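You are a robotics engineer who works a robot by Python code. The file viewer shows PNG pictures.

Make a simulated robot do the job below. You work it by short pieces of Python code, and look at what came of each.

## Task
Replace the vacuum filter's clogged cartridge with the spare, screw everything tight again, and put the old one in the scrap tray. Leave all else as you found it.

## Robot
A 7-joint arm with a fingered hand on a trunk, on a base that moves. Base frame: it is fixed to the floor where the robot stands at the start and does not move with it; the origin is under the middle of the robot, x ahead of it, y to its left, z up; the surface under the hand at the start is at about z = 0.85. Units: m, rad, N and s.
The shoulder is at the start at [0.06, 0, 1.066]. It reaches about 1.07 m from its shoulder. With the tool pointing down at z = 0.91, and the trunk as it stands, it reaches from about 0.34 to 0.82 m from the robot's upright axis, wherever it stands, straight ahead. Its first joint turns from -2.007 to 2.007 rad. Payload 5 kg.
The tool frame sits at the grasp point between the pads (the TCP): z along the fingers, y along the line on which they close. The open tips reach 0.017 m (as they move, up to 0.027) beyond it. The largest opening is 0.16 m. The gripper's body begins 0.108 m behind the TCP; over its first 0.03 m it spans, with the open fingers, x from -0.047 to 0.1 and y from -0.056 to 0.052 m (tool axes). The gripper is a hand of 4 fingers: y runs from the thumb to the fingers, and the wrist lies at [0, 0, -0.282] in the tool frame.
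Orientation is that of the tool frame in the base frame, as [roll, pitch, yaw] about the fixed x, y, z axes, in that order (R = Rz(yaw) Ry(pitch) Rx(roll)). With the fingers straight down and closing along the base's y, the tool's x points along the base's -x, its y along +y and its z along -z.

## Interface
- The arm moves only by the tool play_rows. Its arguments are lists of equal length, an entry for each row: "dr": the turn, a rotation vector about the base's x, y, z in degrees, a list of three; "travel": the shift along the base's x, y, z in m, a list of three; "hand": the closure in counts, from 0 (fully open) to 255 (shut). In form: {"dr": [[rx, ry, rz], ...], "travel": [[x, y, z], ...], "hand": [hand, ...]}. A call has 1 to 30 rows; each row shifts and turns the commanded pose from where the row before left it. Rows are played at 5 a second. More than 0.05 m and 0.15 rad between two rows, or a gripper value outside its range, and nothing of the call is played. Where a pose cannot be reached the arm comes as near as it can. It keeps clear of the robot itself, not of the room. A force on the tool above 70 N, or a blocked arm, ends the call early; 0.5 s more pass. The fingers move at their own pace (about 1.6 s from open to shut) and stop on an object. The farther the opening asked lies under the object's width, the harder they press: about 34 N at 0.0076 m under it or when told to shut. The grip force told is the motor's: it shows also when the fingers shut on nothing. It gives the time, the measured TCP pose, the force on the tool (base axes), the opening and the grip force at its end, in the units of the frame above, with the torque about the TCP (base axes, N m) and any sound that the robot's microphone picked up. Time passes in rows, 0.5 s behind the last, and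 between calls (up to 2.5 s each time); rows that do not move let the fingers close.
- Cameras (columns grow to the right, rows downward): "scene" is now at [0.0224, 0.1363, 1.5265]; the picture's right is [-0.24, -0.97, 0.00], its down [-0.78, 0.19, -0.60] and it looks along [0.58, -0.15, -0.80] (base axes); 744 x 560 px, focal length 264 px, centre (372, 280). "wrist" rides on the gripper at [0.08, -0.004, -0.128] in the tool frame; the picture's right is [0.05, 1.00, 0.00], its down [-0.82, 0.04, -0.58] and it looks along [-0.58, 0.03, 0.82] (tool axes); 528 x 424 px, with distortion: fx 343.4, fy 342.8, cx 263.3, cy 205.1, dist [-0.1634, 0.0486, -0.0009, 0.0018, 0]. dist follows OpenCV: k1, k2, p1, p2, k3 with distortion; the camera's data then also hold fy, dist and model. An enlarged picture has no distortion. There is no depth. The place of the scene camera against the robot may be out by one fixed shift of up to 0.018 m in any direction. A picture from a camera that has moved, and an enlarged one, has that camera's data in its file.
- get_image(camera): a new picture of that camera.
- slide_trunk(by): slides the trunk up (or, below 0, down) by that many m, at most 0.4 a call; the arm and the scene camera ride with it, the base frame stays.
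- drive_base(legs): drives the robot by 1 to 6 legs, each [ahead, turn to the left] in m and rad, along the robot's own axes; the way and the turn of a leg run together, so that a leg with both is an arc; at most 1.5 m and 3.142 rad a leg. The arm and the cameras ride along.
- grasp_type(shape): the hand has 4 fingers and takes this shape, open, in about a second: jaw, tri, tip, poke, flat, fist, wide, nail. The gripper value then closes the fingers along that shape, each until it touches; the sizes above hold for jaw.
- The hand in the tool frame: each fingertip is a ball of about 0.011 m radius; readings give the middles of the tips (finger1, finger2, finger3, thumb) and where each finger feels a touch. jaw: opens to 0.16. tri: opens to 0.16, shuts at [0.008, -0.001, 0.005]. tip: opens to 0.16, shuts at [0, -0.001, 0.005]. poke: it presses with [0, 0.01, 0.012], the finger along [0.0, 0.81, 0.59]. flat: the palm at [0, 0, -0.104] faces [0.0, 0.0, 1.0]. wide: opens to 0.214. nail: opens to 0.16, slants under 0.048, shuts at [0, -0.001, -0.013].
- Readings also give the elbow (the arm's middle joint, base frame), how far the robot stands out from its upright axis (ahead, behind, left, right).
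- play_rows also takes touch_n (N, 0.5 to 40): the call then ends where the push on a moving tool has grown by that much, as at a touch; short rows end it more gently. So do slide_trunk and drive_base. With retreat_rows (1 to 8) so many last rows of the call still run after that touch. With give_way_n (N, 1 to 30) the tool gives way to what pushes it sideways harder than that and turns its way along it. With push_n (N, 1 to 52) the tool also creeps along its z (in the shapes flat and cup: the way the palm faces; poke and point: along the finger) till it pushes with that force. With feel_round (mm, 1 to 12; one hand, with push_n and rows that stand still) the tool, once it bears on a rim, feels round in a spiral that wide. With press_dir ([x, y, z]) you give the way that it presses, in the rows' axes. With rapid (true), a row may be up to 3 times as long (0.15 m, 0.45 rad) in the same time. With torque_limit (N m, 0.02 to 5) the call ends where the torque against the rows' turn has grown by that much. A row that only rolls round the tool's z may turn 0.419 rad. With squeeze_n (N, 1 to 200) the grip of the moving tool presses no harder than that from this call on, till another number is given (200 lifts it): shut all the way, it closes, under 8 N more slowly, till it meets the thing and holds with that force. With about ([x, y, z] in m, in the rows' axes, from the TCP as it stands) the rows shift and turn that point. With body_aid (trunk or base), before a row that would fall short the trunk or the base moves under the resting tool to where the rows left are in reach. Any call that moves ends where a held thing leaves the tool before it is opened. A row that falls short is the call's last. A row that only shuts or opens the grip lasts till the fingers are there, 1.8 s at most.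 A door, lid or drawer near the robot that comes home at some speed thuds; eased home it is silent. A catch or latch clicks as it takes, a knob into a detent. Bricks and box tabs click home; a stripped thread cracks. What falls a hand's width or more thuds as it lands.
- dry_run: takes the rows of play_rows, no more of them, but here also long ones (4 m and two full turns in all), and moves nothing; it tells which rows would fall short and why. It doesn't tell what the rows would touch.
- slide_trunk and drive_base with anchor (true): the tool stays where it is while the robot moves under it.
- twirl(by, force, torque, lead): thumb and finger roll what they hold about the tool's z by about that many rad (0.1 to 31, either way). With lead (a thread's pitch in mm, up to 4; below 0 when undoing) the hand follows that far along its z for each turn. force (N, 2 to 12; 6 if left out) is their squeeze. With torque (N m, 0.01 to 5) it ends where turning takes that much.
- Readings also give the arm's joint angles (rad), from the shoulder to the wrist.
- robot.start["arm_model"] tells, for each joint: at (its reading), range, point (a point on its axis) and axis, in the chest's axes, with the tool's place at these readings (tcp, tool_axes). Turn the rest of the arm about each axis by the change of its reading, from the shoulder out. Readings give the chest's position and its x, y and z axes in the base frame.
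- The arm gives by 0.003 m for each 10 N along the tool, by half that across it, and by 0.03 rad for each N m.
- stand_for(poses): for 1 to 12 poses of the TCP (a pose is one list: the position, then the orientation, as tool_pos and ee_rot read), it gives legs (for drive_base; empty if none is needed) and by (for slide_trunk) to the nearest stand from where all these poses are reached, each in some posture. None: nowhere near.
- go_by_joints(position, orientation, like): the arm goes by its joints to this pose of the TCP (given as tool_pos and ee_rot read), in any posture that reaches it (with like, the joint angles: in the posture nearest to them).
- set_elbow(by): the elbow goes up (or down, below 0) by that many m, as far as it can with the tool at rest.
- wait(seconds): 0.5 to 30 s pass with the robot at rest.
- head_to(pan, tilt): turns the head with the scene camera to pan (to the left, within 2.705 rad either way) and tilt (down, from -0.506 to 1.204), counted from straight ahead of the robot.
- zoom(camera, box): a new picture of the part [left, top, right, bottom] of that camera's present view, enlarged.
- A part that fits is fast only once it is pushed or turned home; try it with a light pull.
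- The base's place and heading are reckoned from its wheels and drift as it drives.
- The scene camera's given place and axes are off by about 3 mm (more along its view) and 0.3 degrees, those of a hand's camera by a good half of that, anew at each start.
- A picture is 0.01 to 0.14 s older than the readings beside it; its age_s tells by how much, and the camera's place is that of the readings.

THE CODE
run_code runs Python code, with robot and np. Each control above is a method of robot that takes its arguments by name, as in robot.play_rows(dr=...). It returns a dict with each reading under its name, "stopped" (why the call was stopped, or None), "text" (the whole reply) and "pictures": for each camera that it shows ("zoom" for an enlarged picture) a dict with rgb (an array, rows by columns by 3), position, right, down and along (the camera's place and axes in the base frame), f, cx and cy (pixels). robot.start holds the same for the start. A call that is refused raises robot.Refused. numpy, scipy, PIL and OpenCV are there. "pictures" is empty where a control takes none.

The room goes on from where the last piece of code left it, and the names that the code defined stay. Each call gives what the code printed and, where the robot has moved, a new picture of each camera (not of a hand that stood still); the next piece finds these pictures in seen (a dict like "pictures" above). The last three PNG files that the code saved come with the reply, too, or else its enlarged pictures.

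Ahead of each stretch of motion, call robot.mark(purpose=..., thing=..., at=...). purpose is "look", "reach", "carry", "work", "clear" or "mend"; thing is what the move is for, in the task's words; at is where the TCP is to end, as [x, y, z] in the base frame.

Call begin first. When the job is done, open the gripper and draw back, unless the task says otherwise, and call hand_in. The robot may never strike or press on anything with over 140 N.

Request:
begin()

```text
The code runs in /workdir/runs/start0.
clock: 0.0
tool_pos: [0.5521, 0.3002, 1.079]
ee_rot: [3.141, 0.001, -3.142]
contact_force: [0.6, -0.1, 1.1]
torque: [0.04, 0.0, 0.02]
opening: 0.16
finger_force: 0.1
shape: jaw
fingertips: [[0.0303, 0.0888, 0.0063], [-0.0002, 0.0893, 0.0069], [-0.0292, 0.0905, 0.0066], [0.0003, -0.0922, 0.0045]]
joint angles: [-0.396, 0.398, 0.208, 1.396, -0.565, 1.618, -1.449]
elbow: [0.2299, 0.0784, 1.4079]
trunk travel left (down, up): [-0.675, 0.315]
robot x, y, heading: [-0.0018, -0.0024, 0.002]
stands out: [0.604, 0.302, 0.402, 0.345]
chest position: [-0.0001, 0.0007, 1.0657]
chest axes: [[1.0, 0.0, -0.0001], [0.0, 1.0, -0.0001], [0.0001, 0.0001, 1.0]]
head pan, tilt: [-0.244, 0.927]
at 0 s; pictures: scene, wrist
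```

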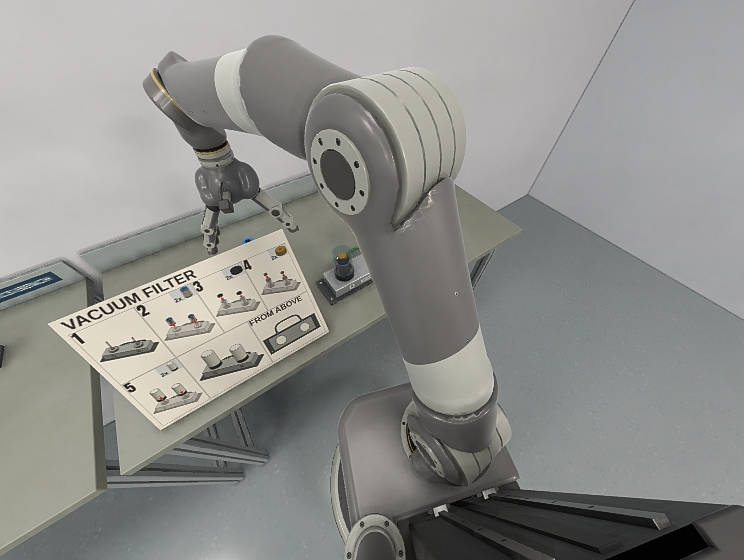

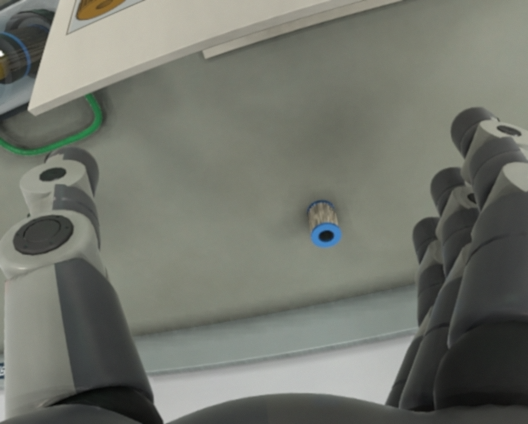

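```python
import json
from PIL import Image
print({k:(v if k!='pictures' else None) for k,v in robot.start.items()})
for n,p in robot.start['pictures'].items():
    print(n,{k:v for k,v in p.items() if k!='rgb'})
r=robot.zoom(camera='scene',box=[40,220,340,440])
Image.fromarray(r['pictures']['zoom']['rgb']).save('a.png')
r=robot.zoom(camera='scene',box=[290,220,414,313])
Image.fromarray(r['pictures']['zoom']['rgb']).save('b.png')
print({k:v for k,v in r['pictures']['zoom'].items() if k!='rgb'}, r['pictures']['zoom']['rgb'].shape)
```

```text
{'stopped': None, 'text': 'clock: 0.0\ntool_pos: [0.5521, 0.3002, 1.079]\nee_rot: [3.141, 0.001, -3.142]\ncontact_force: [0.6, -0.1, 1.1]\ntorque: [0.04, 0.0, 0.02]\nopening: 0.16\nfinger_force: 0.1\nshape: jaw\nfingertips: [[0.0303, 0.0888, 0.0063], [-0.0002, 0.0893, 0.0069], [-0.0292, 0.0905, 0.0066], [0.0003, -0.0922, 0.0045]]\njoint angles: [-0.396, 0.398, 0.208, 1.396, -0.565, 1.618, -1.449]\nelbow: [0.2299, 0.0784, 1.4079]\ntrunk travel left (down, up): [-0.675, 0.315]\nrobot x, y, heading: [-0.0018, -0.0024, 0.002]\nstands out: [0.604, 0.302, 0.402, 0.345]\nchest position: [-0.0001, 0.0007, 1.0657]\nchest axes: [[1.0, 0.0, -0.0001], [0.0, 1.0, -0.0001], [0.0001, 0.0001, 1.0]]\nhead pan, tilt: [-0.244, 0.927]', 'clock': 0.0, 'tool_pos': [0.5521, 0.3002, 1.079], 'ee_rot': [3.141, 0.001, -3.142], 'contact_force': [0.6, -0.1, 1.1], 'torque': [0.04, 0.0, 0.02], 'opening': 0.16, 'finger_force': 0.1, 'shape': 'jaw', 'fingertips': [[0.0303, 0.0888, 0.0063], [-0.0002, 0.0893, 0.0069], [-0.0292, 0.0905, 0.0066], [0.0003, -0.0922, 0.0045]], 'joint angles': [-0.396, 0.398, 0.208, 1.396, -0.565, 1.618, -1.449], 'elbow': [0.2299, 0.0784, 1.4079], 'trunk travel left (down, up)': [-0.675, 0.315], 'robot x, y, heading': [-0.0018, -0.0024, 0.002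], 'stands out': [0.604, 0.302, 0.402, 0.345], 'chest position': [-0.0001, 0.0007, 1.0657], 'chest axes': [[1.0, 0.0, -0.0001], [0.0, 1.0, -0.0001], [0.0001, 0.0001, 1.0]], 'head pan, tilt': [-0.244, 0.927], 'pictures': None, 'arm_model': {'at': [-0.39584, 0.39828, 0.20804, 1.39679, -0.56514, 1.61844, -1.44827], 'range': [[-1.95477, 1.95477], [-0.31416, 2.70526], [-2.56563, 2.56563], [0.03491, 2.56563], [-2.86234, 2.86234], [-2.86234, 2.86234], [-3.00197, 3.00197]], 'point': [[0.0599, -0.0001, -0.0999], [0.0599, -0.0002, 0.0001], [0.1015, 0.0172, 0.1071], [0.2281, 0.0789, 0.3417], [0.3379, 0.151, 0.3533], [0.5526, 0.2997, 0.2961], [0.5526, 0.2997, 0.2261]], 'axis': [[0.0001, 0.0001, -1.0], [-0.3857, 0.9226, 0.0001], [0.3577, 0.1494, 0.9218], [-0.553, 0.8293, 0.0802], [0.8031, 0.5562, -0.2139], [-0.1057, 0.8596, -0.4999], [0.0003, 0.0004, -1.0]], 'slides': [False, False, False, False, False, False, False], 'tcp': [0.5527, 0.2998, 0.0144], 'tool_axes': [[-1.0, 0.0, -0.0003], [0.0, 1.0, 0.0004], [0.0003, 0.0004, -1.0]]}}
scene {'position': array([0.0224, 0.1363, 1.5265]), 'right': array([-2.420e-01, -9.703e-01,  2.000e-04]), 'down': array([-0.7759,  0.1934, -0.6005]), 'along': array([ 0.5827, -0.1454, -0.7996]), 'f': 263.9, 'cx': 372.0, 'cy': 280.0, 'age_s': 0.046}
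wrist {'position': array([0.4738, 0.2961, 1.2077]), 'right': array([-5.160e-02,  9.987e-01,  4.000e-04]), 'down': array([0.8157, 0.0419, 0.5769]), 'along': array([ 0.5762,  0.03  , -0.8168]), 'f': 343.4, 'cx': 263.3, 'cy': 205.1, 'fy': 342.8, 'dist': array([-0.1634,  0.0486, -0.0009,  0.0018,  0.    ]), 'model': 'radial', 'age_s': 0.018}
{'position': array([0.0224, 0.1363, 1.5265]), 'right': array([-2.420e-01, -9.703e-01,  2.000e-04]), 'down': array([-0.7759,  0.1934, -0.6005]), 'along': array([ 0.5827, -0.1454, -0.7996]), 'f': 1583.6, 'cx': 492.0, 'cy': 361.0, 'age_s': 0.046} (560, 744, 3)
at 0 s; pictures: a.png, b.png
```

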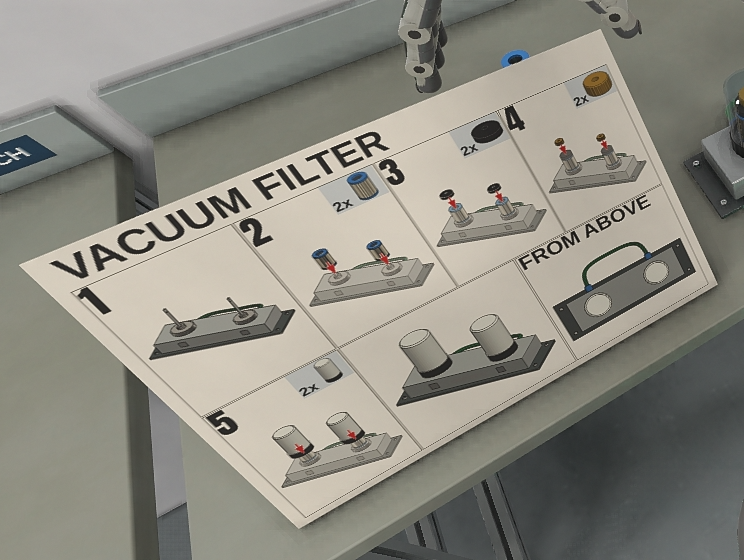

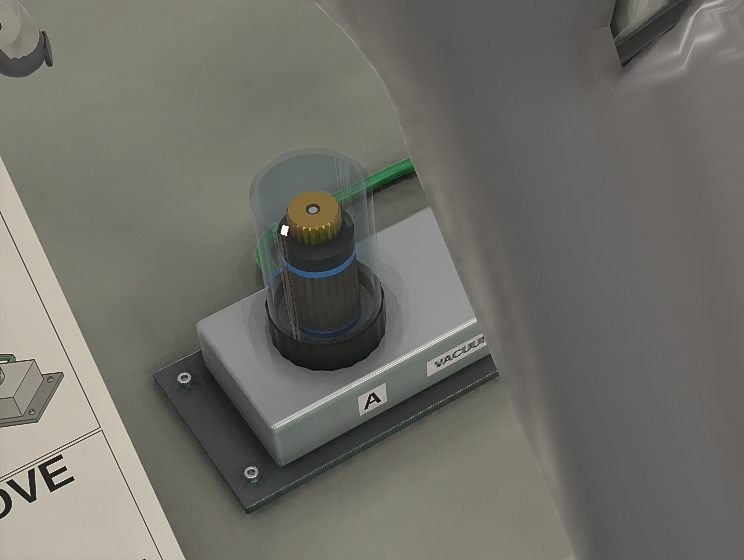

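```python
def Z(cam,box,name):
    r=robot.zoom(camera=cam,box=[int(b) for b in box]); p=r['pictures']['zoom']
    Image.fromarray(p['rgb']).save(name); return p
Z('scene',[200,230,324,323],'a.png')
Z('scene',[140,280,264,373],'b.png')
Z('scene',[140,330,264,423],'c.png')
```

```text
at 0 s; pictures: a.png, b.png, c.png
```

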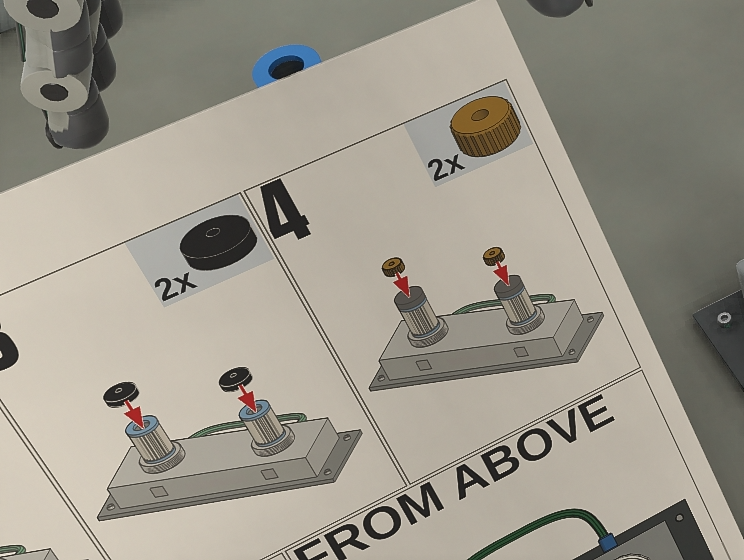

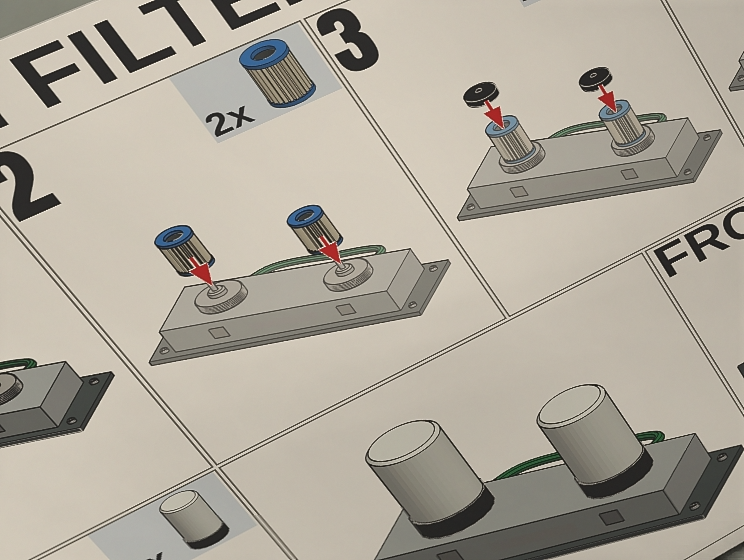

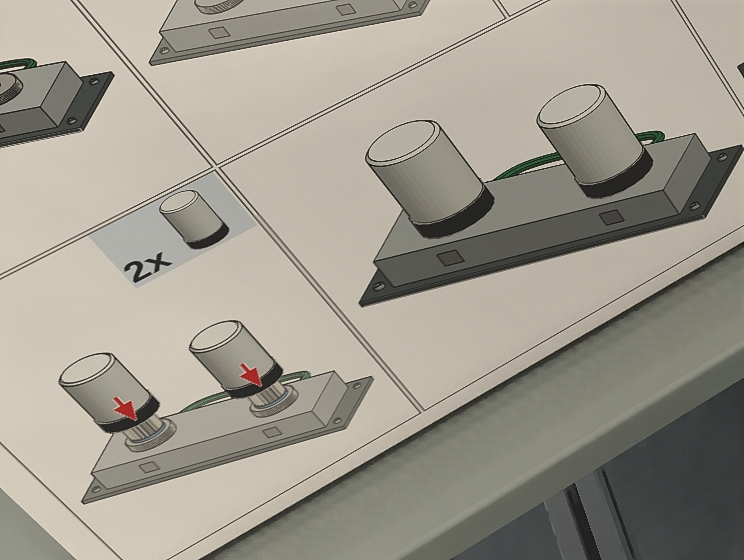

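```python
p1=Z('wrist',[280,185,368,256],'a.png')
p2=Z('wrist',[0,0,176,141],'b.png')
p3=Z('scene',[400,150,600,300],'c.png')
print({k:v for k,v in p1.items() if k!='rgb'})
```

```text
{'position': array([0.4738, 0.2961, 1.2077]), 'right': array([-5.160e-02,  9.987e-01,  4.000e-04]), 'down': array([0.8157, 0.0419, 0.5769]), 'along': array([ 0.5762,  0.03  , -0.8168]), 'f': 2019.4, 'cx': -98.6, 'cy': 119.6, 'age_s': 0.018}
at 0 s; pictures: a.png, b.png, c.png
```

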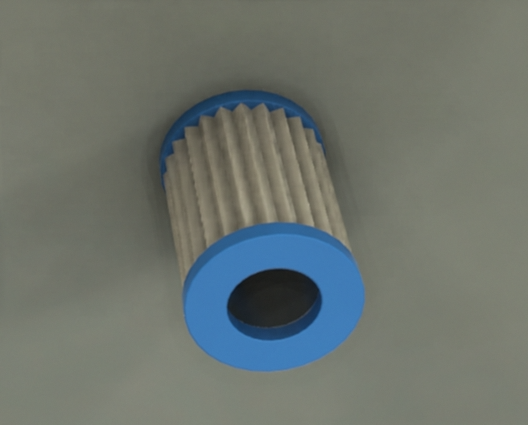

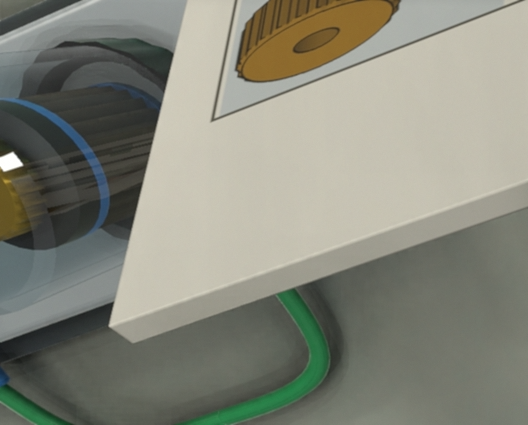

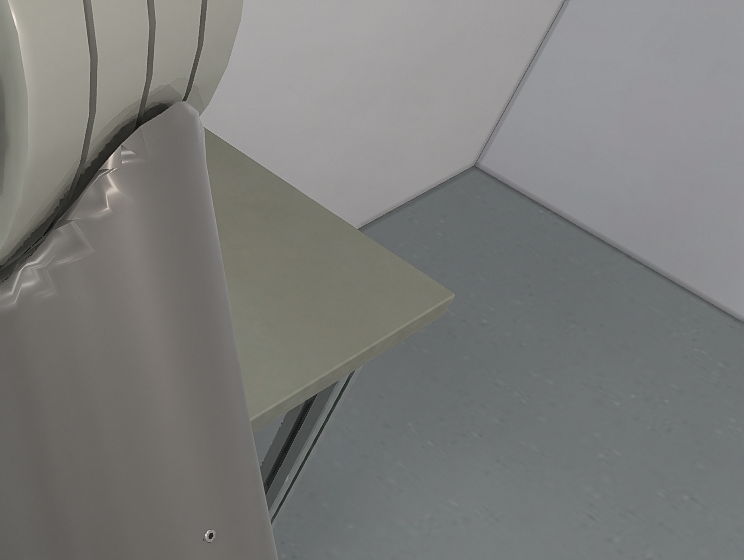

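```python
import cv2
from scipy.spatial.transform import Rotation as Ro
np.set_printoptions(precision=4,suppress=True,linewidth=160)
def ray(p,u,v):
    if 'dist' in p and p.get('dist') is not None:
        K=np.array([[p['f'],0,p['cx']],[0,p.get('fy',p['f']),p['cy']],[0,0,1]])
        x,y=cv2.undistortPoints(np.array([[[u,v]]],float),K,np.array(p['dist'],float))[0,0]
    else:
        x=(u-p['cx'])/p['f']; y=(v-p['cy'])/p['f']
    d=np.array(p['along'])+x*np.array(p['right'])+y*np.array(p['down'])
    return np.array(p['position'],float),d/np.linalg.norm(d)
def onz(p,u,v,z):
    o,d=ray(p,u,v); return o+d*(z-o[2])/d[2]
def proj(p,X):
    X=np.atleast_2d(X)-np.array(p['position'])
    c=np.stack([X@np.array(p['right']),X@np.array(p['down']),X@np.array(p['along'])],1)
    if 'dist' in p and p.get('dist') is not None:
        K=np.array([[p['f'],0,p['cx']],[0,p.get('fy',p['f']),p['cy']],[0,0,1]])
        return cv2.projectPoints(c,np.zeros(3),np.zeros(3),K,np.array(p['dist'],float))[0][:,0]
    return np.stack([p['cx']+p['f']*c[:,0]/c[:,2],p['cy']+p['f']*c[:,1]/c[:,2]],1)
def tri(obs):
    A=np.zeros((3,3));b=np.zeros(3)
    for p,u,v in obs:
        o,d=ray(p,u,v);M=np.eye(3)-np.outer(d,d);A+=M;b+=M@o
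    X=np.linalg.solve(A,b)
    return X,[float(np.linalg.norm(np.cross(X-ray(*q)[0],ray(*q)[1]))) for q in obs]
S0=robot.start['pictures']['scene'];W0=robot.start['pictures']['wrist']
sA=Z('scene',[290,220,414,313],'a.png')
sS=Z('scene',[200,230,324,323],'b.png')
print('spare top',tri([(sS,286,67),(p1,274,301)]))
print('card corner TR',tri([(S0,282.5,229.5),(p2,110,326)]))
for n,(u,v) in dict(tableFR=(522,230),tableFL=(122,474),tableBL=(102,273),plateFL=(331.5,305.5),plateBL=(315.5,282),cardBL=(161,430),cardBR=(329,331),lefttab=(107,488),lefttabB=(87,278)).items():
    print(n,onz(S0,u,v,0.85))
for z in (0.88,0.9,0.92,0.94,0.96): print(z,onz(sA,313,209,z),onz(sA,325,325,z))
print(onz(p1,243,150,0.85))
```

```text
spare top (array([0.7148, 0.378 , 0.9198]), [0.0001450318841339031, 0.00014503188413371988])
card corner TR (array([0.5098, 0.2252, 1.1143]), [0.0016671178366481961, 0.001667117836648237])
tableFR [ 0.6066 -0.5874  0.85  ]
tableFL [0.1541 0.6355 0.85  ]
tableBL [0.7567 0.8631 0.85  ]
plateFL [0.4522 0.1538 0.85  ]
plateBL [0.5512 0.19   0.85  ]
cardBL [0.2211 0.5752 0.85  ]
cardBR [0.3712 0.1733 0.85  ]
lefttab [0.1362 0.6578 0.85  ]
lefttabB [0.7454 0.9028 0.85  ]
0.88 [0.6188 0.089  0.88  ] [0.5372 0.0973 0.88  ]
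0.9 [0.6004 0.0905 0.9   ] [0.5213 0.0985 0.9   ]
0.92 [0.5819 0.0919 0.92  ] [0.5053 0.0997 0.92  ]
0.94 [0.5635 0.0934 0.94  ] [0.4894 0.1009 0.94  ]
0.96 [0.545  0.0949 0.96  ] [0.4735 0.1021 0.96  ]
[0.7304 0.3844 0.85  ]
at 0 s; pictures: a.png, b.png
```

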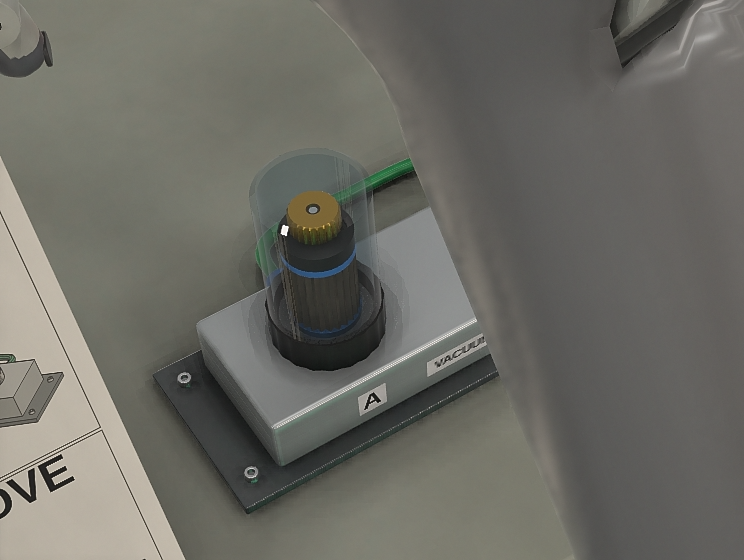

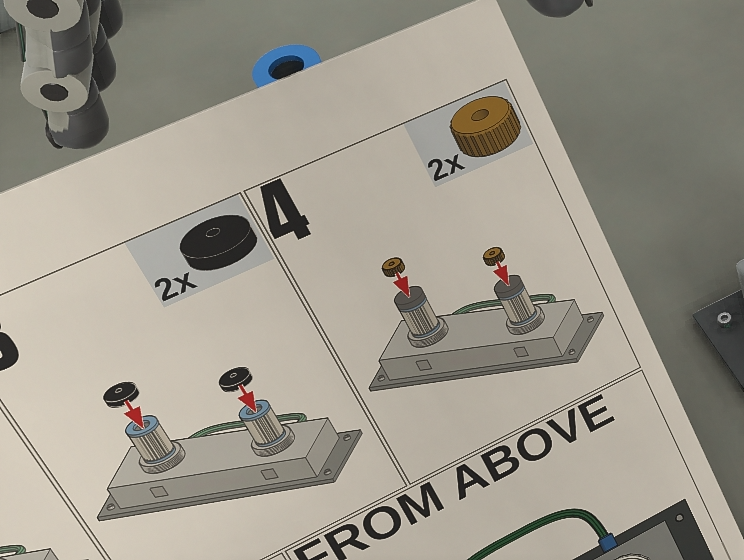

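```python
Z('scene',[0,250,160,400],'a.png')
Z('scene',[320,245,368,295],'b.png')
Z('scene',[170,120,330,260],'c.png')
```

```text
at 0 s; pictures: a.png, b.png, c.png
```

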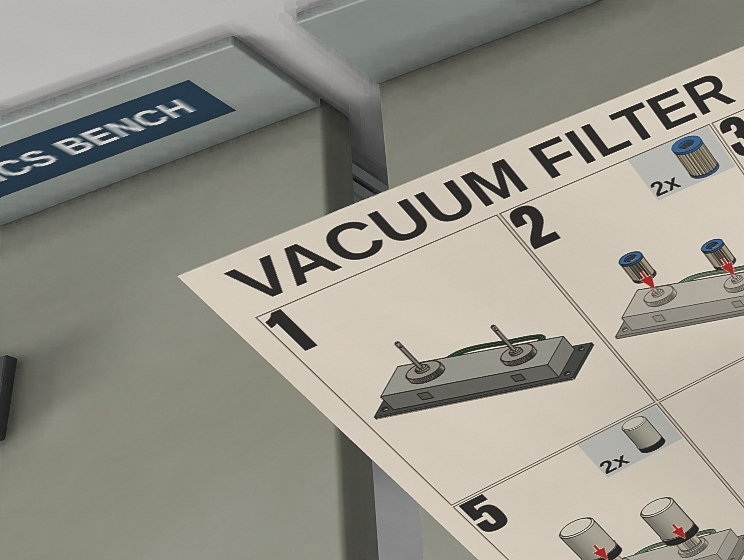

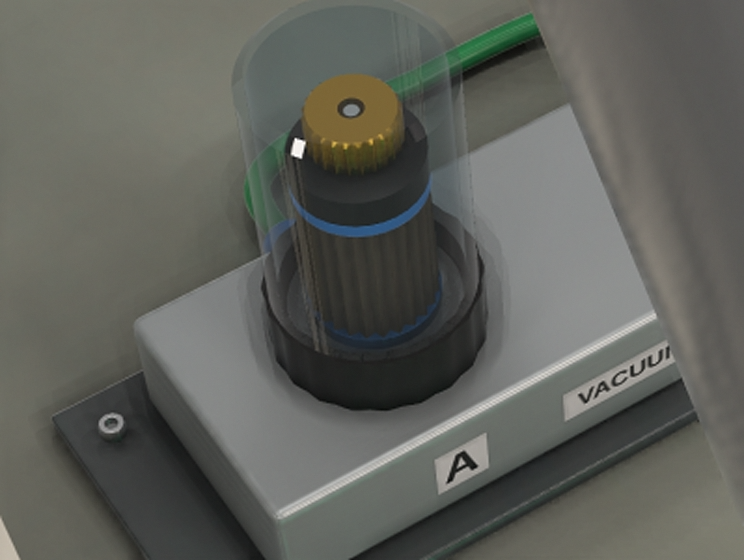

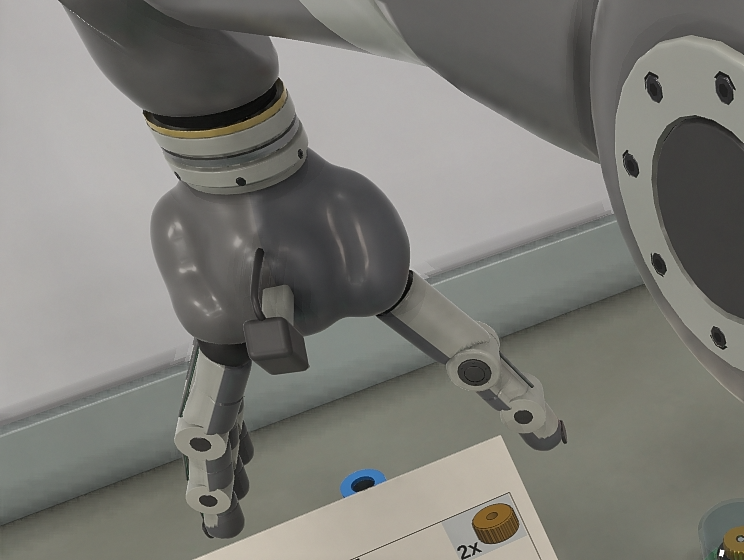

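```python
robot.mark(purpose='look',thing='scrap tray',at=[0.5521,0.3002,1.079])
r=robot.head_to(pan=0.6,tilt=0.85)
print(r['text'])
```

```text
clock: 1.6
tool_pos: [0.5521, 0.3003, 1.079]
ee_rot: [3.141, 0.001, -3.142]
contact_force: [0.4, -0.2, 0.5]
torque: [-0.03, 0.02, -0.03]
opening: 0.16
finger_force: 0.1
shape: jaw
fingertips: [[0.0303, 0.0888, 0.0063], [-0.0002, 0.0893, 0.0069], [-0.0292, 0.0905, 0.0066], [0.0003, -0.0922, 0.0045]]
joint angles: [-0.396, 0.398, 0.208, 1.396, -0.565, 1.618, -1.449]
elbow: [0.2299, 0.0784, 1.4079]
trunk travel left (down, up): [-0.675, 0.315]
robot x, y, heading: [-0.0018, -0.0024, 0.002]
stands out: [0.604, 0.302, 0.402, 0.345]
chest position: [-0.0001, 0.0007, 1.0657]
chest axes: [[1.0, 0.0, -0.0001], [0.0, 1.0, -0.0002], [0.0001, 0.0002, 1.0]]
head pan, tilt: [0.602, 0.848]
at 2 s; pictures: scene, wrist
```

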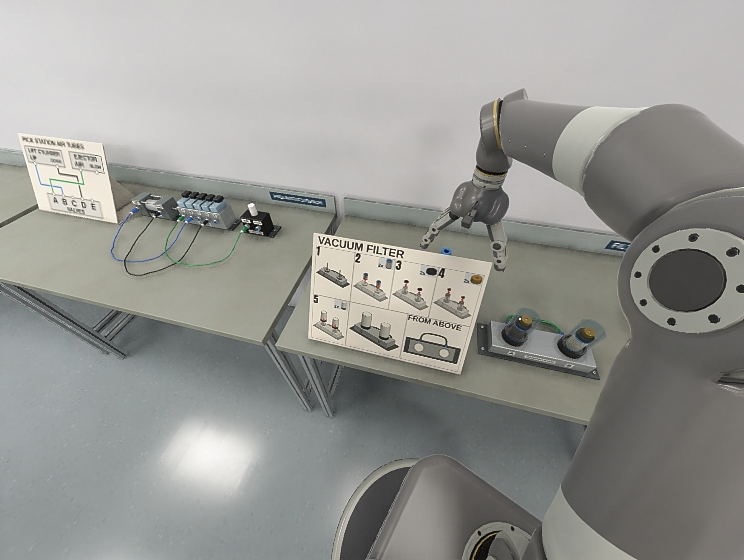

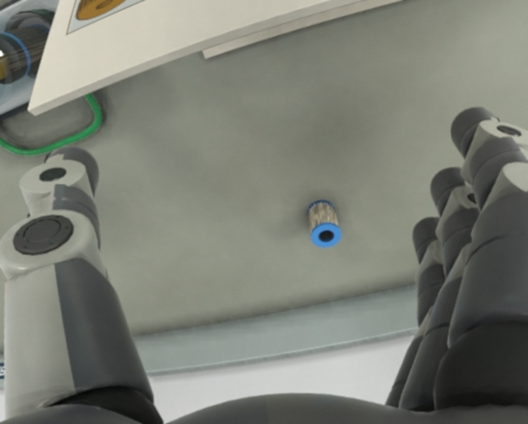

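```python
S1=seen['scene'];print({k:v for k,v in S1.items() if k!='rgb'})
s1=Z('scene',[475,290,615,395],'a.png')
s1b=Z('scene',[400,200,540,305],'b.png')
s1c=Z('scene',[90,150,290,300],'c.png')
```

```text
{'position': array([0.0144, 0.2078, 1.5333]), 'right': array([ 0.5657, -0.8246,  0.0001]), 'down': array([-0.619 , -0.4248, -0.6606]), 'along': array([ 0.5448,  0.3737, -0.7507]), 'f': 263.9, 'cx': 372.0, 'cy': 280.0, 'age_s': 0.036}
at 2 s; pictures: a.png, b.png, c.png
```

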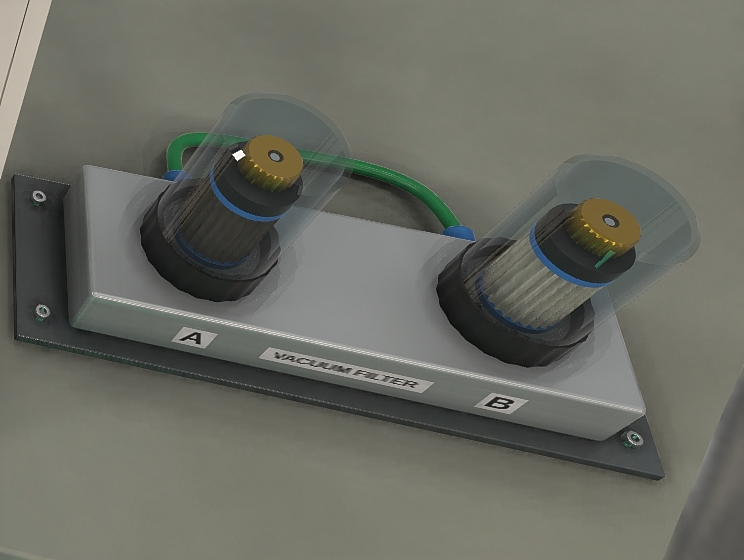

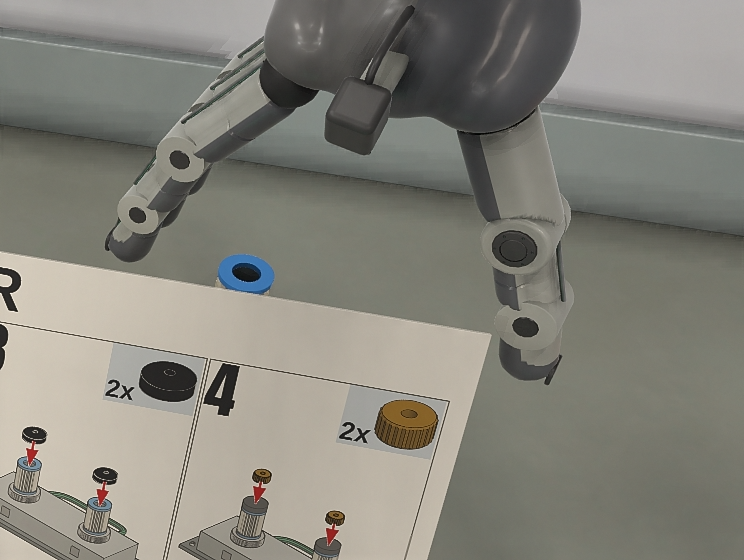

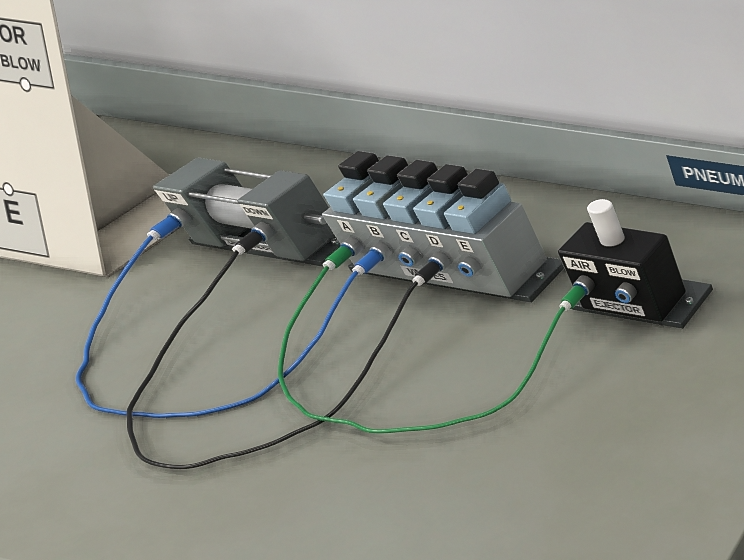

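```python
a1=Z('scene',[490,295,556,355],'a.png')
b1=Z('scene',[550,310,616,370],'b.png')
print('rodA',tri([(sA,313,209.5),(s1,275.5,156)]))
print('screwBL',tri([(sA,184,378),(s1,38.5,197)]))
print('screwFL',tri([(sA,251,472),(s1,42.5,311.5)]))
print('blockFLtop',tri([(sA,274,429),(s1,91,294)]))
print('blockBLtop',tri([(sA,197,322),(s1,84,165)]))
print('plateFL',tri([(sA,246,510),(s1,15,337)]))
print('spare',tri([(sS,286,67),(p1,274,301),(s1b,246,272)]))
print('cardTR',tri([(S0,282.5,229.5),(p2,110,326),(s1b,490,334)]))
print('cardTL',tri([(S0,48,326),(S1,313.5,233)]))
```

```text
rodA (array([0.516 , 0.0972, 0.9911]), [7.276684079026998e-05, 7.276684079026899e-05])
screwBL (array([0.5226, 0.1729, 0.8769]), [0.00048743820186225914, 0.00048743820186224207])
screwFL (array([0.4582, 0.1485, 0.8766]), [0.0004573338947082833, 0.0004573338947083455])
blockFLtop (array([0.4671, 0.1336, 0.8965]), [1.3329920549639495e-05, 1.3329920549592536e-05])
blockBLtop (array([0.5386, 0.1607, 0.8991]), [0.000733739108506097, 0.000733739108506058])
plateFL (array([0.4434, 0.1544, 0.8667]), [0.0006682402278559037, 0.0006682402278558344])
spare (array([0.7173, 0.379 , 0.9168]), [0.0006484224567780077, 4.7198995837410944e-05, 0.0006043411781636901])
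cardTR (array([0.5103, 0.2245, 1.115 ]), [0.0005702501719588445, 0.0027852696521772813, 0.0022412309801901164])
cardTL (array([0.3468, 0.6054, 1.1342]), [0.0011445277663030076, 0.0011445277663030007])
at 2 s; pictures: a.png, b.png
```

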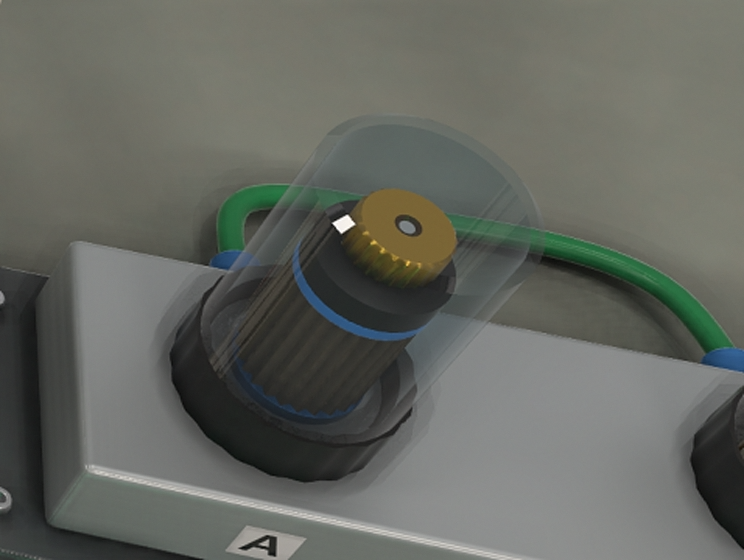

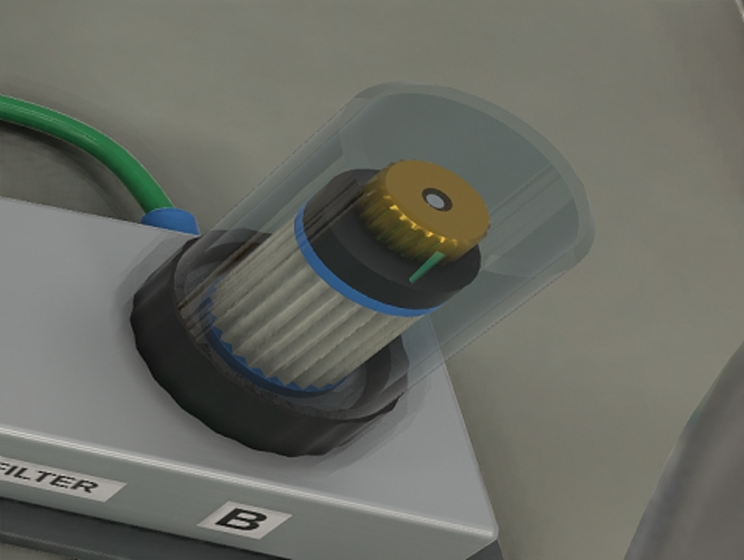

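```python
AM=robot.start['arm_model']
q0=np.array(AM['at']);PT=np.array(AM['point']);AX=np.array(AM['axis']);AX/=np.linalg.norm(AX,axis=1)[:,None]
RNG=np.array(AM['range']);TCP0=np.array(AM['tcp']);TA0=np.array(AM['tool_axes']).T
def fk(q,chest=(0,0,1.0657)):
    R=np.eye(3);t=np.zeros(3);pts=[];axs=[]
    for i in range(7):
        pts.append(R@PT[i]+t);axs.append(R@AX[i])
        Ri=Ro.from_rotvec(AX[i]*(q[i]-q0[i])).as_matrix()
        t=t+R@(PT[i]-Ri@PT[i]);R=R@Ri
    c=np.array(chest)
    return R@TCP0+t+c,R@TA0,np.array(pts)+c,np.array(axs)
def Rdown(yaw):  # yaw=0: start orientation (tool x = -X, y=+Y); positive = CCW seen from above
    return Ro.from_euler('z',yaw).as_matrix()@np.diag([-1.,1,-1])
def ik(p,R,q,chest=(0,0,1.0657),n=200):
    q=np.array(q,float)
    for _ in range(n):
        P,Rr,pts,axs=fk(q,chest)
        e=np.r_[p-P,Ro.from_matrix(R@Rr.T).as_rotvec()]
        if np.linalg.norm(e)<1e-5:break
        J=np.vstack([np.cross(axs,P-pts).T,axs.T])
        dq=J.T@np.linalg.solve(J@J.T+1e-4*np.eye(6),e)
        q=np.clip(q+dq*min(1,0.2/max(1e-9,abs(dq).max())),RNG[:,0],RNG[:,1])
    return q,np.linalg.norm(e)
qs=np.array(robot.start['joint angles'])
for p in ([0.516,0.097,1.1],[0.516,0.097,0.98],[0.717,0.379,0.9],[0.7,0.0,0.87],[0.6,-0.2,0.9]):
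    for yaw in (0,1.5):
        q,e=ik(np.array(p),Rdown(yaw),qs);print(p,yaw,q,round(e,4),fk(q)[2][3])
print(fk(qs)[2])
for zz in (0.99,): print('B',onz(s1,610,220,zz))
print(robot.dry_run(dr=[[0,0,0],[0,0,0]],travel=[[0.165,0.079,0],[0,0,-0.18]],hand=[0,0])['text'])
```

```text
[0.516, 0.097, 1.1] 0 [-0.1097  0.0972  0.1079  1.7408 -0.4678  1.5533 -1.8076] 0.0 [0.1356 0.0124 1.447 ]
[0.516, 0.097, 1.1] 1.5 [ 0.9681  0.3794  1.4578  1.7404 -0.8772  1.6408 -3.002 ] 0.0 [ 0.1757 -0.0994  1.4235]
[0.516, 0.097, 0.98] 0 [-0.1063  0.1934  0.1151  1.9415 -0.3506  1.1835 -1.6618] 0.0 [0.1717 0.0162 1.4379]
[0.516, 0.097, 0.98] 1.5 [ 0.4819  0.2595  0.7864  1.9412 -0.5454  1.2046 -3.002 ] 0.0 [ 0.1847 -0.034   1.4325]
[0.717, 0.379, 0.9] 0 [-0.4767  1.1129  0.152   0.6143 -0.6577  1.7053 -1.5256] 0.0 [0.3808 0.1723 1.2018]
[0.717, 0.379, 0.9] 1.5 [-0.4139  1.128   0.3625  0.6139 -0.8572  1.7233 -2.977 ] 0.0 [0.3888 0.1596 1.1982]
[0.7, 0.0, 0.87] 0 [ 0.0527  0.7287  0.0805  1.4078 -0.3876  1.1828 -1.8534] 0.0 [ 0.3467 -0.0122  1.3282]
[0.7, 0.0, 0.87] 1.5 [ 0.5471  0.9312  0.9131  1.4074 -1.1538  1.3876 -3.002 ] 0.0003 [ 0.3535 -0.1425  1.2773]
[0.6, -0.2, 0.9] 0 [ 0.3214  0.5399 -0.0437  1.6499 -0.2753  1.1159 -2.248 ] 0.0 [ 0.2801 -0.0754  1.3773]
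[0.6, -0.2, 0.9] 1.5 [ 1.1889  1.0753  1.3812  1.6496 -1.5704  1.6342 -3.002 ] 0.1971 [ 0.224  -0.3048  1.2431]
[[ 0.0599 -0.0001  0.9658]
 [ 0.0599 -0.0002  1.0658]
 [ 0.1015  0.0172  1.1728]
 [ 0.228   0.0789  1.4075]
 [ 0.3378  0.151   1.4192]
 [ 0.5525  0.2997  1.3623]
 [ 0.5526  0.2998  1.2923]]
B [ 0.5656 -0.0328  0.99  ]
would fall short: row 1, 2 (row 1: the arm is stretched; short by 0.034 m and 0.0 rad; another posture of the arm reaches the last pose; with body_aid the robot looks for a place from which the rows are in reach)
fingertips at the last pose, as now bent (base frame): [[0.688, 0.469, 0.893], [0.718, 0.469, 0.893], [0.748, 0.469, 0.893], [0.718, 0.287, 0.896]]
at 2 s; pictures: scene, wrist
```

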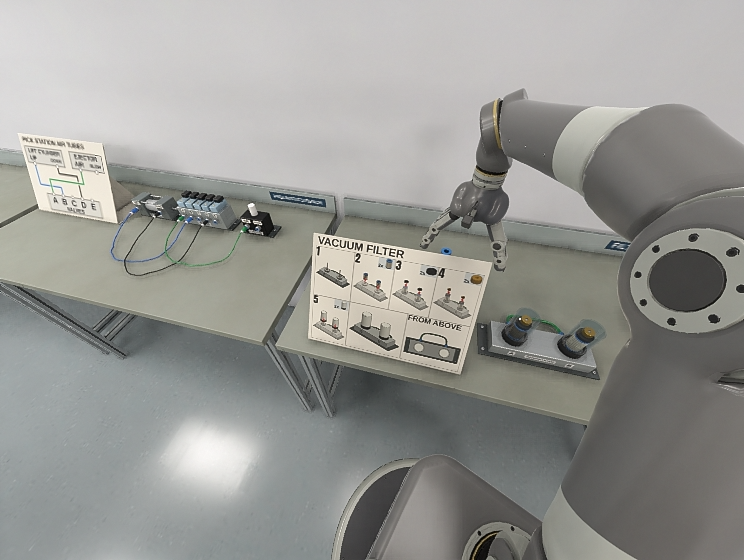

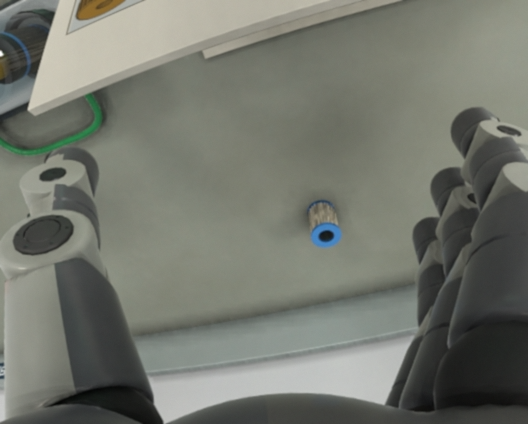

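```python
from scipy.interpolate import PchipInterpolator, CubicSpline
cur=dict(r); YAW=[0.0]
def Rof(rd): return Ro.from_euler('xyz',rd['ee_rot']).as_matrix()
def yawof(rd,near=None):
    M=Rof(rd)@np.diag([-1.,1,-1]); y=np.arctan2(M[1,0]-M[0,1],M[0,0]+M[1,1])
    near=YAW[0] if near is None else near
    return y+2*np.pi*np.round((near-y)/(2*np.pi))
def yaw_from_q(rd):
    q=rd['joint angles']; return yawof(rd,near=-(q[6]+1.7))
def H(op): return int(round(np.clip(255*(1-op/0.16),0,255)))
HAND=[0]
def show(rd,keys=('clock','tool_pos','ee_rot','contact_force','torque','opening','finger_force','joint angles','chest position')):
    print('stopped:',rd.get('stopped'),'| yaw',round(np.degrees(yaw_from_q(rd)),1)); 
    print('; '.join(f"{k}: {rd[k]}" for k in keys if k in rd))
    known=set(robot.start.keys())
    ex=[l for l in rd['text'].split('\n') if l.split(':')[0] not in known]
    if ex: print('  ',' / '.join(ex))
def upd(rd):
    global cur
    cur=rd; YAW[0]=yaw_from_q(rd); return rd
def plan(wps,vmax=0.04,wmax=0.145,ease=True,start=None):
    """wps: list of (x,y,z,yaw_deg,hand). Returns rows along a smooth path."""
    s0=np.r_[cur['tool_pos'],YAW[0],HAND[0]] if start is None else start
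    W=np.array([s0]+[np.r_[w[:3],np.radians(w[3]),w[4]] for w in wps],float)
    d=np.maximum(np.linalg.norm(np.diff(W[:,:3],axis=0),axis=1)/vmax,np.abs(np.diff(W[:,3]))/wmax)
    d=np.maximum(d,np.abs(np.diff(W[:,4]))/32); d=np.maximum(d,0.3)
    t=np.r_[0,np.cumsum(d)]
    f=PchipInterpolator(t,W,axis=0)
    tt=np.linspace(0,t[-1],800);Q=f(tt)
    ds=np.maximum(np.linalg.norm(np.diff(Q[:,:3],axis=0),axis=1)/vmax,np.abs(np.diff(Q[:,3]))/wmax)
    ds=np.maximum(ds,np.abs(np.diff(Q[:,4]))/40)+1e-9
    s=np.r_[0,np.cumsum(ds)];L=s[-1]
    n=int(np.ceil(L+(1.6 if ease else 0)));n=max(n,2 if ease else 1)
    w=np.ones(n)
    if ease:
        w[0]=0.5;w[-1]=0.3
        if n>3:w[-2]=0.7
    while (L*w/w.sum()).max()>1.0:
        w=np.insert(w,len(w)//2,1.0)
    ss=np.r_[0,np.cumsum(w)/w.sum()*L]
    return f(np.interp(ss,s,tt))
def rows_of(P,level=True):
    dr=[[0,0,float(np.degrees(a))] for a in np.diff(P[:,3])]
    return dict(dr=dr,travel=np.diff(P[:,:3],axis=0).tolist(),hand=[int(round(h)) for h in P[1:,4]])
def play(rows,quiet=False,**kw):
    n=len(rows['hand'])
    for i in range(0,n,30):
        rd=upd(robot.play_rows(**{k:v[i:i+30] for k,v in rows.items()},**kw))
        HAND[0]=rows['hand'][min(i+29,n-1)]
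        if rd['stopped']:break
    if not quiet:show(rd)
    return rd
def go(wps,vmax=0.04,wmax=0.145,quiet=False,**kw):
    return play(rows_of(plan(wps,vmax,wmax)),quiet=quiet,**kw)
wps=[(0.562,0.292,1.15,0,0),(0.555,0.23,1.18,-25,0),(0.525,0.11,1.175,-85,0)]
P=plan(wps);print(P)
print(robot.dry_run(**rows_of(P))['text'])
robot.mark(purpose='reach',thing='bowl of filter A',at=[0.516,0.097,0.985])
rd=go(wps)
```

```text
[[ 0.5521  0.3003  1.079   0.      0.    ]
 [ 0.5553  0.2998  1.0982  0.      0.    ]
 [ 0.5609  0.2956  1.1363  0.      0.    ]
 [ 0.5609  0.2777  1.1647 -0.0752  0.    ]
 [ 0.5588  0.2584  1.1741 -0.2161  0.    ]
 [ 0.5565  0.2402  1.179  -0.3569  0.    ]
 [ 0.5538  0.2221  1.18   -0.4977  0.    ]
 [ 0.5507  0.2043  1.18   -0.6386  0.    ]
 [ 0.5472  0.187   1.1798 -0.7794  0.    ]
 [ 0.5434  0.1702  1.1795 -0.9202  0.    ]
 [ 0.5393  0.1541  1.1789 -1.061   0.    ]
 [ 0.5349  0.1386  1.178  -1.2019  0.    ]
 [ 0.5301  0.1239  1.1768 -1.3427  0.    ]
 [ 0.5266  0.1141  1.1756 -1.4413  0.    ]
 [ 0.525   0.11    1.175  -1.4835  0.    ]]
every row is in reach
fingertips at the last pose, as now bent (base frame): [[0.613, 0.147, 1.169], [0.615, 0.117, 1.169], [0.618, 0.088, 1.169], [0.434, 0.102, 1.172]]
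stopped: None | yaw -84.8
clock: 4.7; tool_pos: [0.525, 0.109, 1.1772]; ee_rot: [-3.14, 0.0, 1.661]; contact_force: [0.1, 0.1, 0.0]; torque: [-0.04, 0.03, -0.02]; opening: 0.16; finger_force: 0.1; joint angles: [-0.276, 0.117, -0.052, 1.522, -0.564, 1.822, -0.44]; chest position: [-0.0002, 0.0007, 1.0657]
   joints allow a turn about the tool's z of: [3.491, -2.618]
at 5 s; pictures: scene, wrist
```

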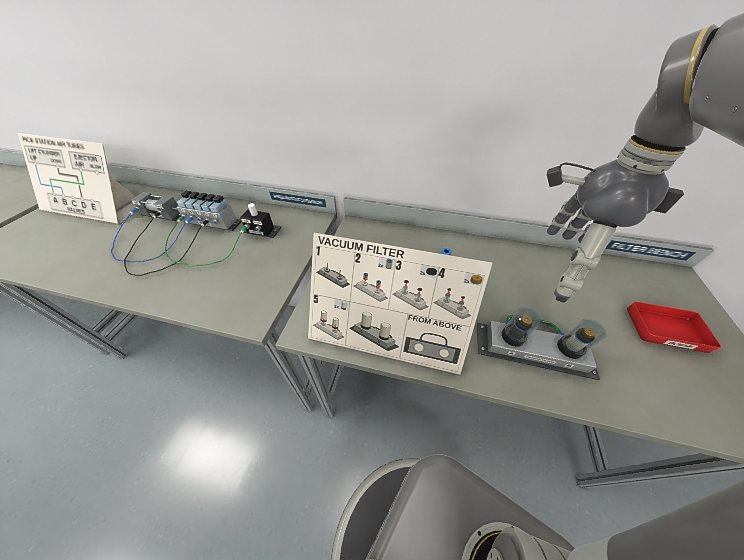

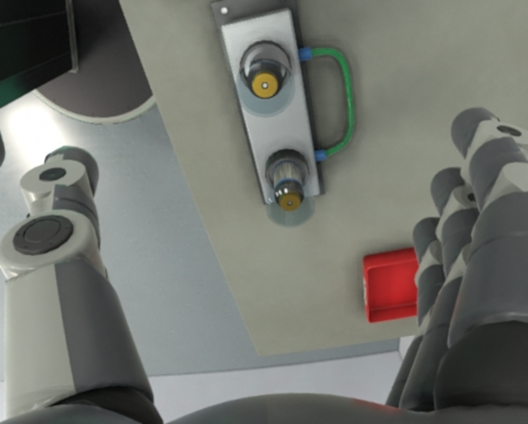

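```python
S2=seen['scene'];W2=seen['wrist']
w2=Z('wrist',[215,35,315,115],'a.png')
t2=Z('scene',[610,280,740,378],'b.png')
h2=Z('scene',[520,130,720,320],'c.png')
print({k:v for k,v in S2.items() if k!='rgb'});print({k:v for k,v in W2.items() if k!='rgb'})
```

```text
{'position': array([0.0143, 0.2079, 1.5333]), 'right': array([ 0.5658, -0.8245,  0.0002]), 'down': array([-0.6189, -0.4249, -0.6607]), 'along': array([ 0.5448,  0.3737, -0.7507]), 'f': 263.9, 'cx': 372.0, 'cy': 280.0, 'age_s': 0.047}
{'position': array([0.5164, 0.1892, 1.305 ]), 'right': array([ 0.9901,  0.1401, -0.0053]), 'down': array([ 0.1176, -0.8095,  0.5753]), 'along': array([ 0.0763, -0.5702, -0.8179]), 'f': 343.4, 'cx': 263.3, 'cy': 205.1, 'fy': 342.8, 'dist': array([-0.1634,  0.0486, -0.0009,  0.0018,  0.    ]), 'model': 'radial', 'age_s': 0.019}
at 5 s; pictures: a.png, b.png, c.png
```

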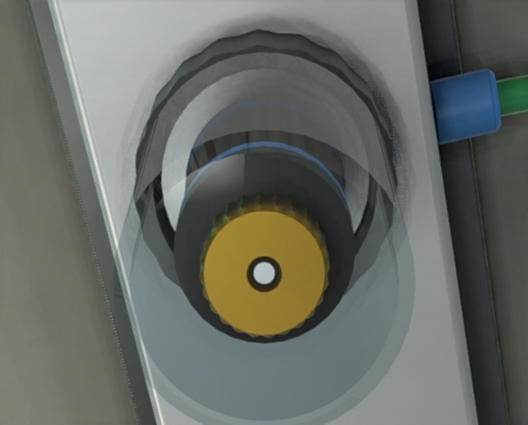

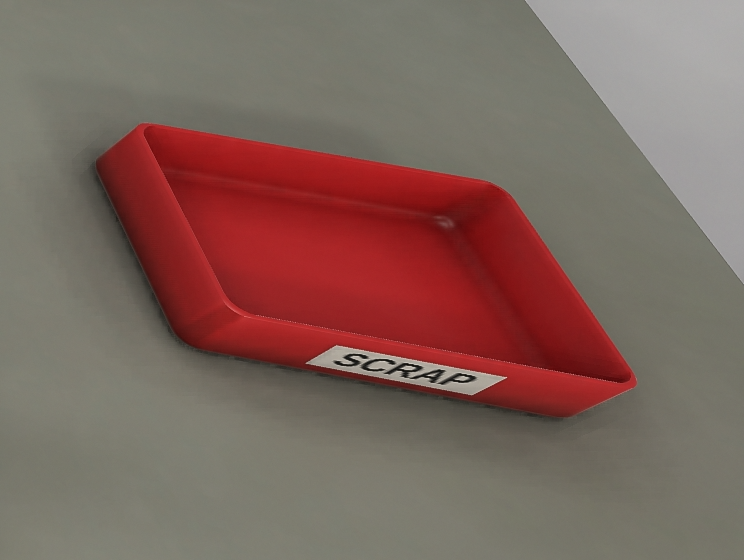

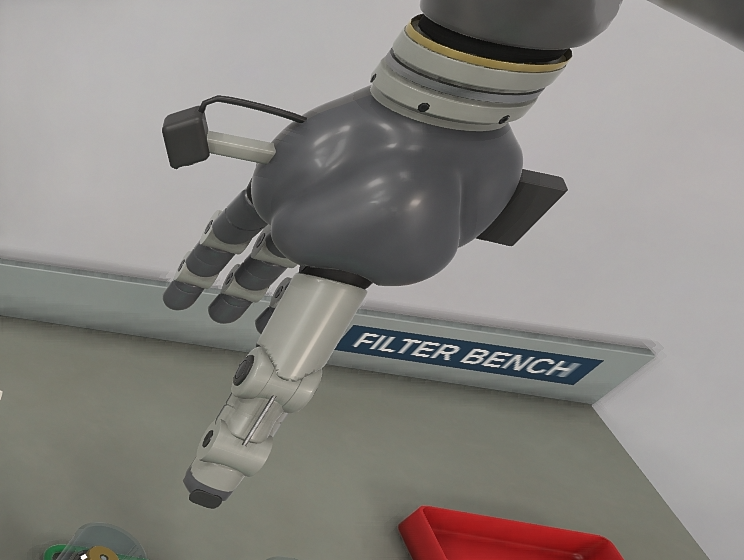

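```python
print('rodA',tri([(sA,313,209.5),(s1,275.5,156),(w2,263.5,273)]))
print('rodA',tri([(a1,408,226),(w2,263.5,273)]))
wB=Z('wrist',[240,150,340,230],'a.png')
wT=Z('wrist',[330,230,450,326],'b.png')
wS=Z('wrist',[190,0,310,96],'c.png')
print('screwBL?',proj(wS,[0.5226,0.1729,0.8769]),proj(wS,[0.4582,0.1485,0.8766]))
for z in (0.86,0.89): print([onz(t2,u,v,z) for u,v in ((145,125),(500,183),(637,382),(235,312))])
```

```text
rodA (array([0.5291, 0.0963, 0.9765]), [0.00040935925992018166, 0.0020887510837338807, 0.0023598057563264303])
rodA (array([0.529 , 0.0963, 0.9759]), [0.002238727009776352, 0.0022387270097764507])
screwBL? [[344.3092  -8.6503]] [[98.7158 56.9059]]
[array([ 0.8988, -0.1967,  0.86  ]), array([ 0.9605, -0.3549,  0.86  ]), array([ 0.8484, -0.3976,  0.86  ]), array([ 0.7845, -0.2367,  0.86  ])]
[array([ 0.8594, -0.1787,  0.89  ]), array([ 0.9183, -0.3299,  0.89  ]), array([ 0.8113, -0.3706,  0.89  ]), array([ 0.7502, -0.2169,  0.89  ])]
at 5 s; pictures: a.png, b.png, c.png
```

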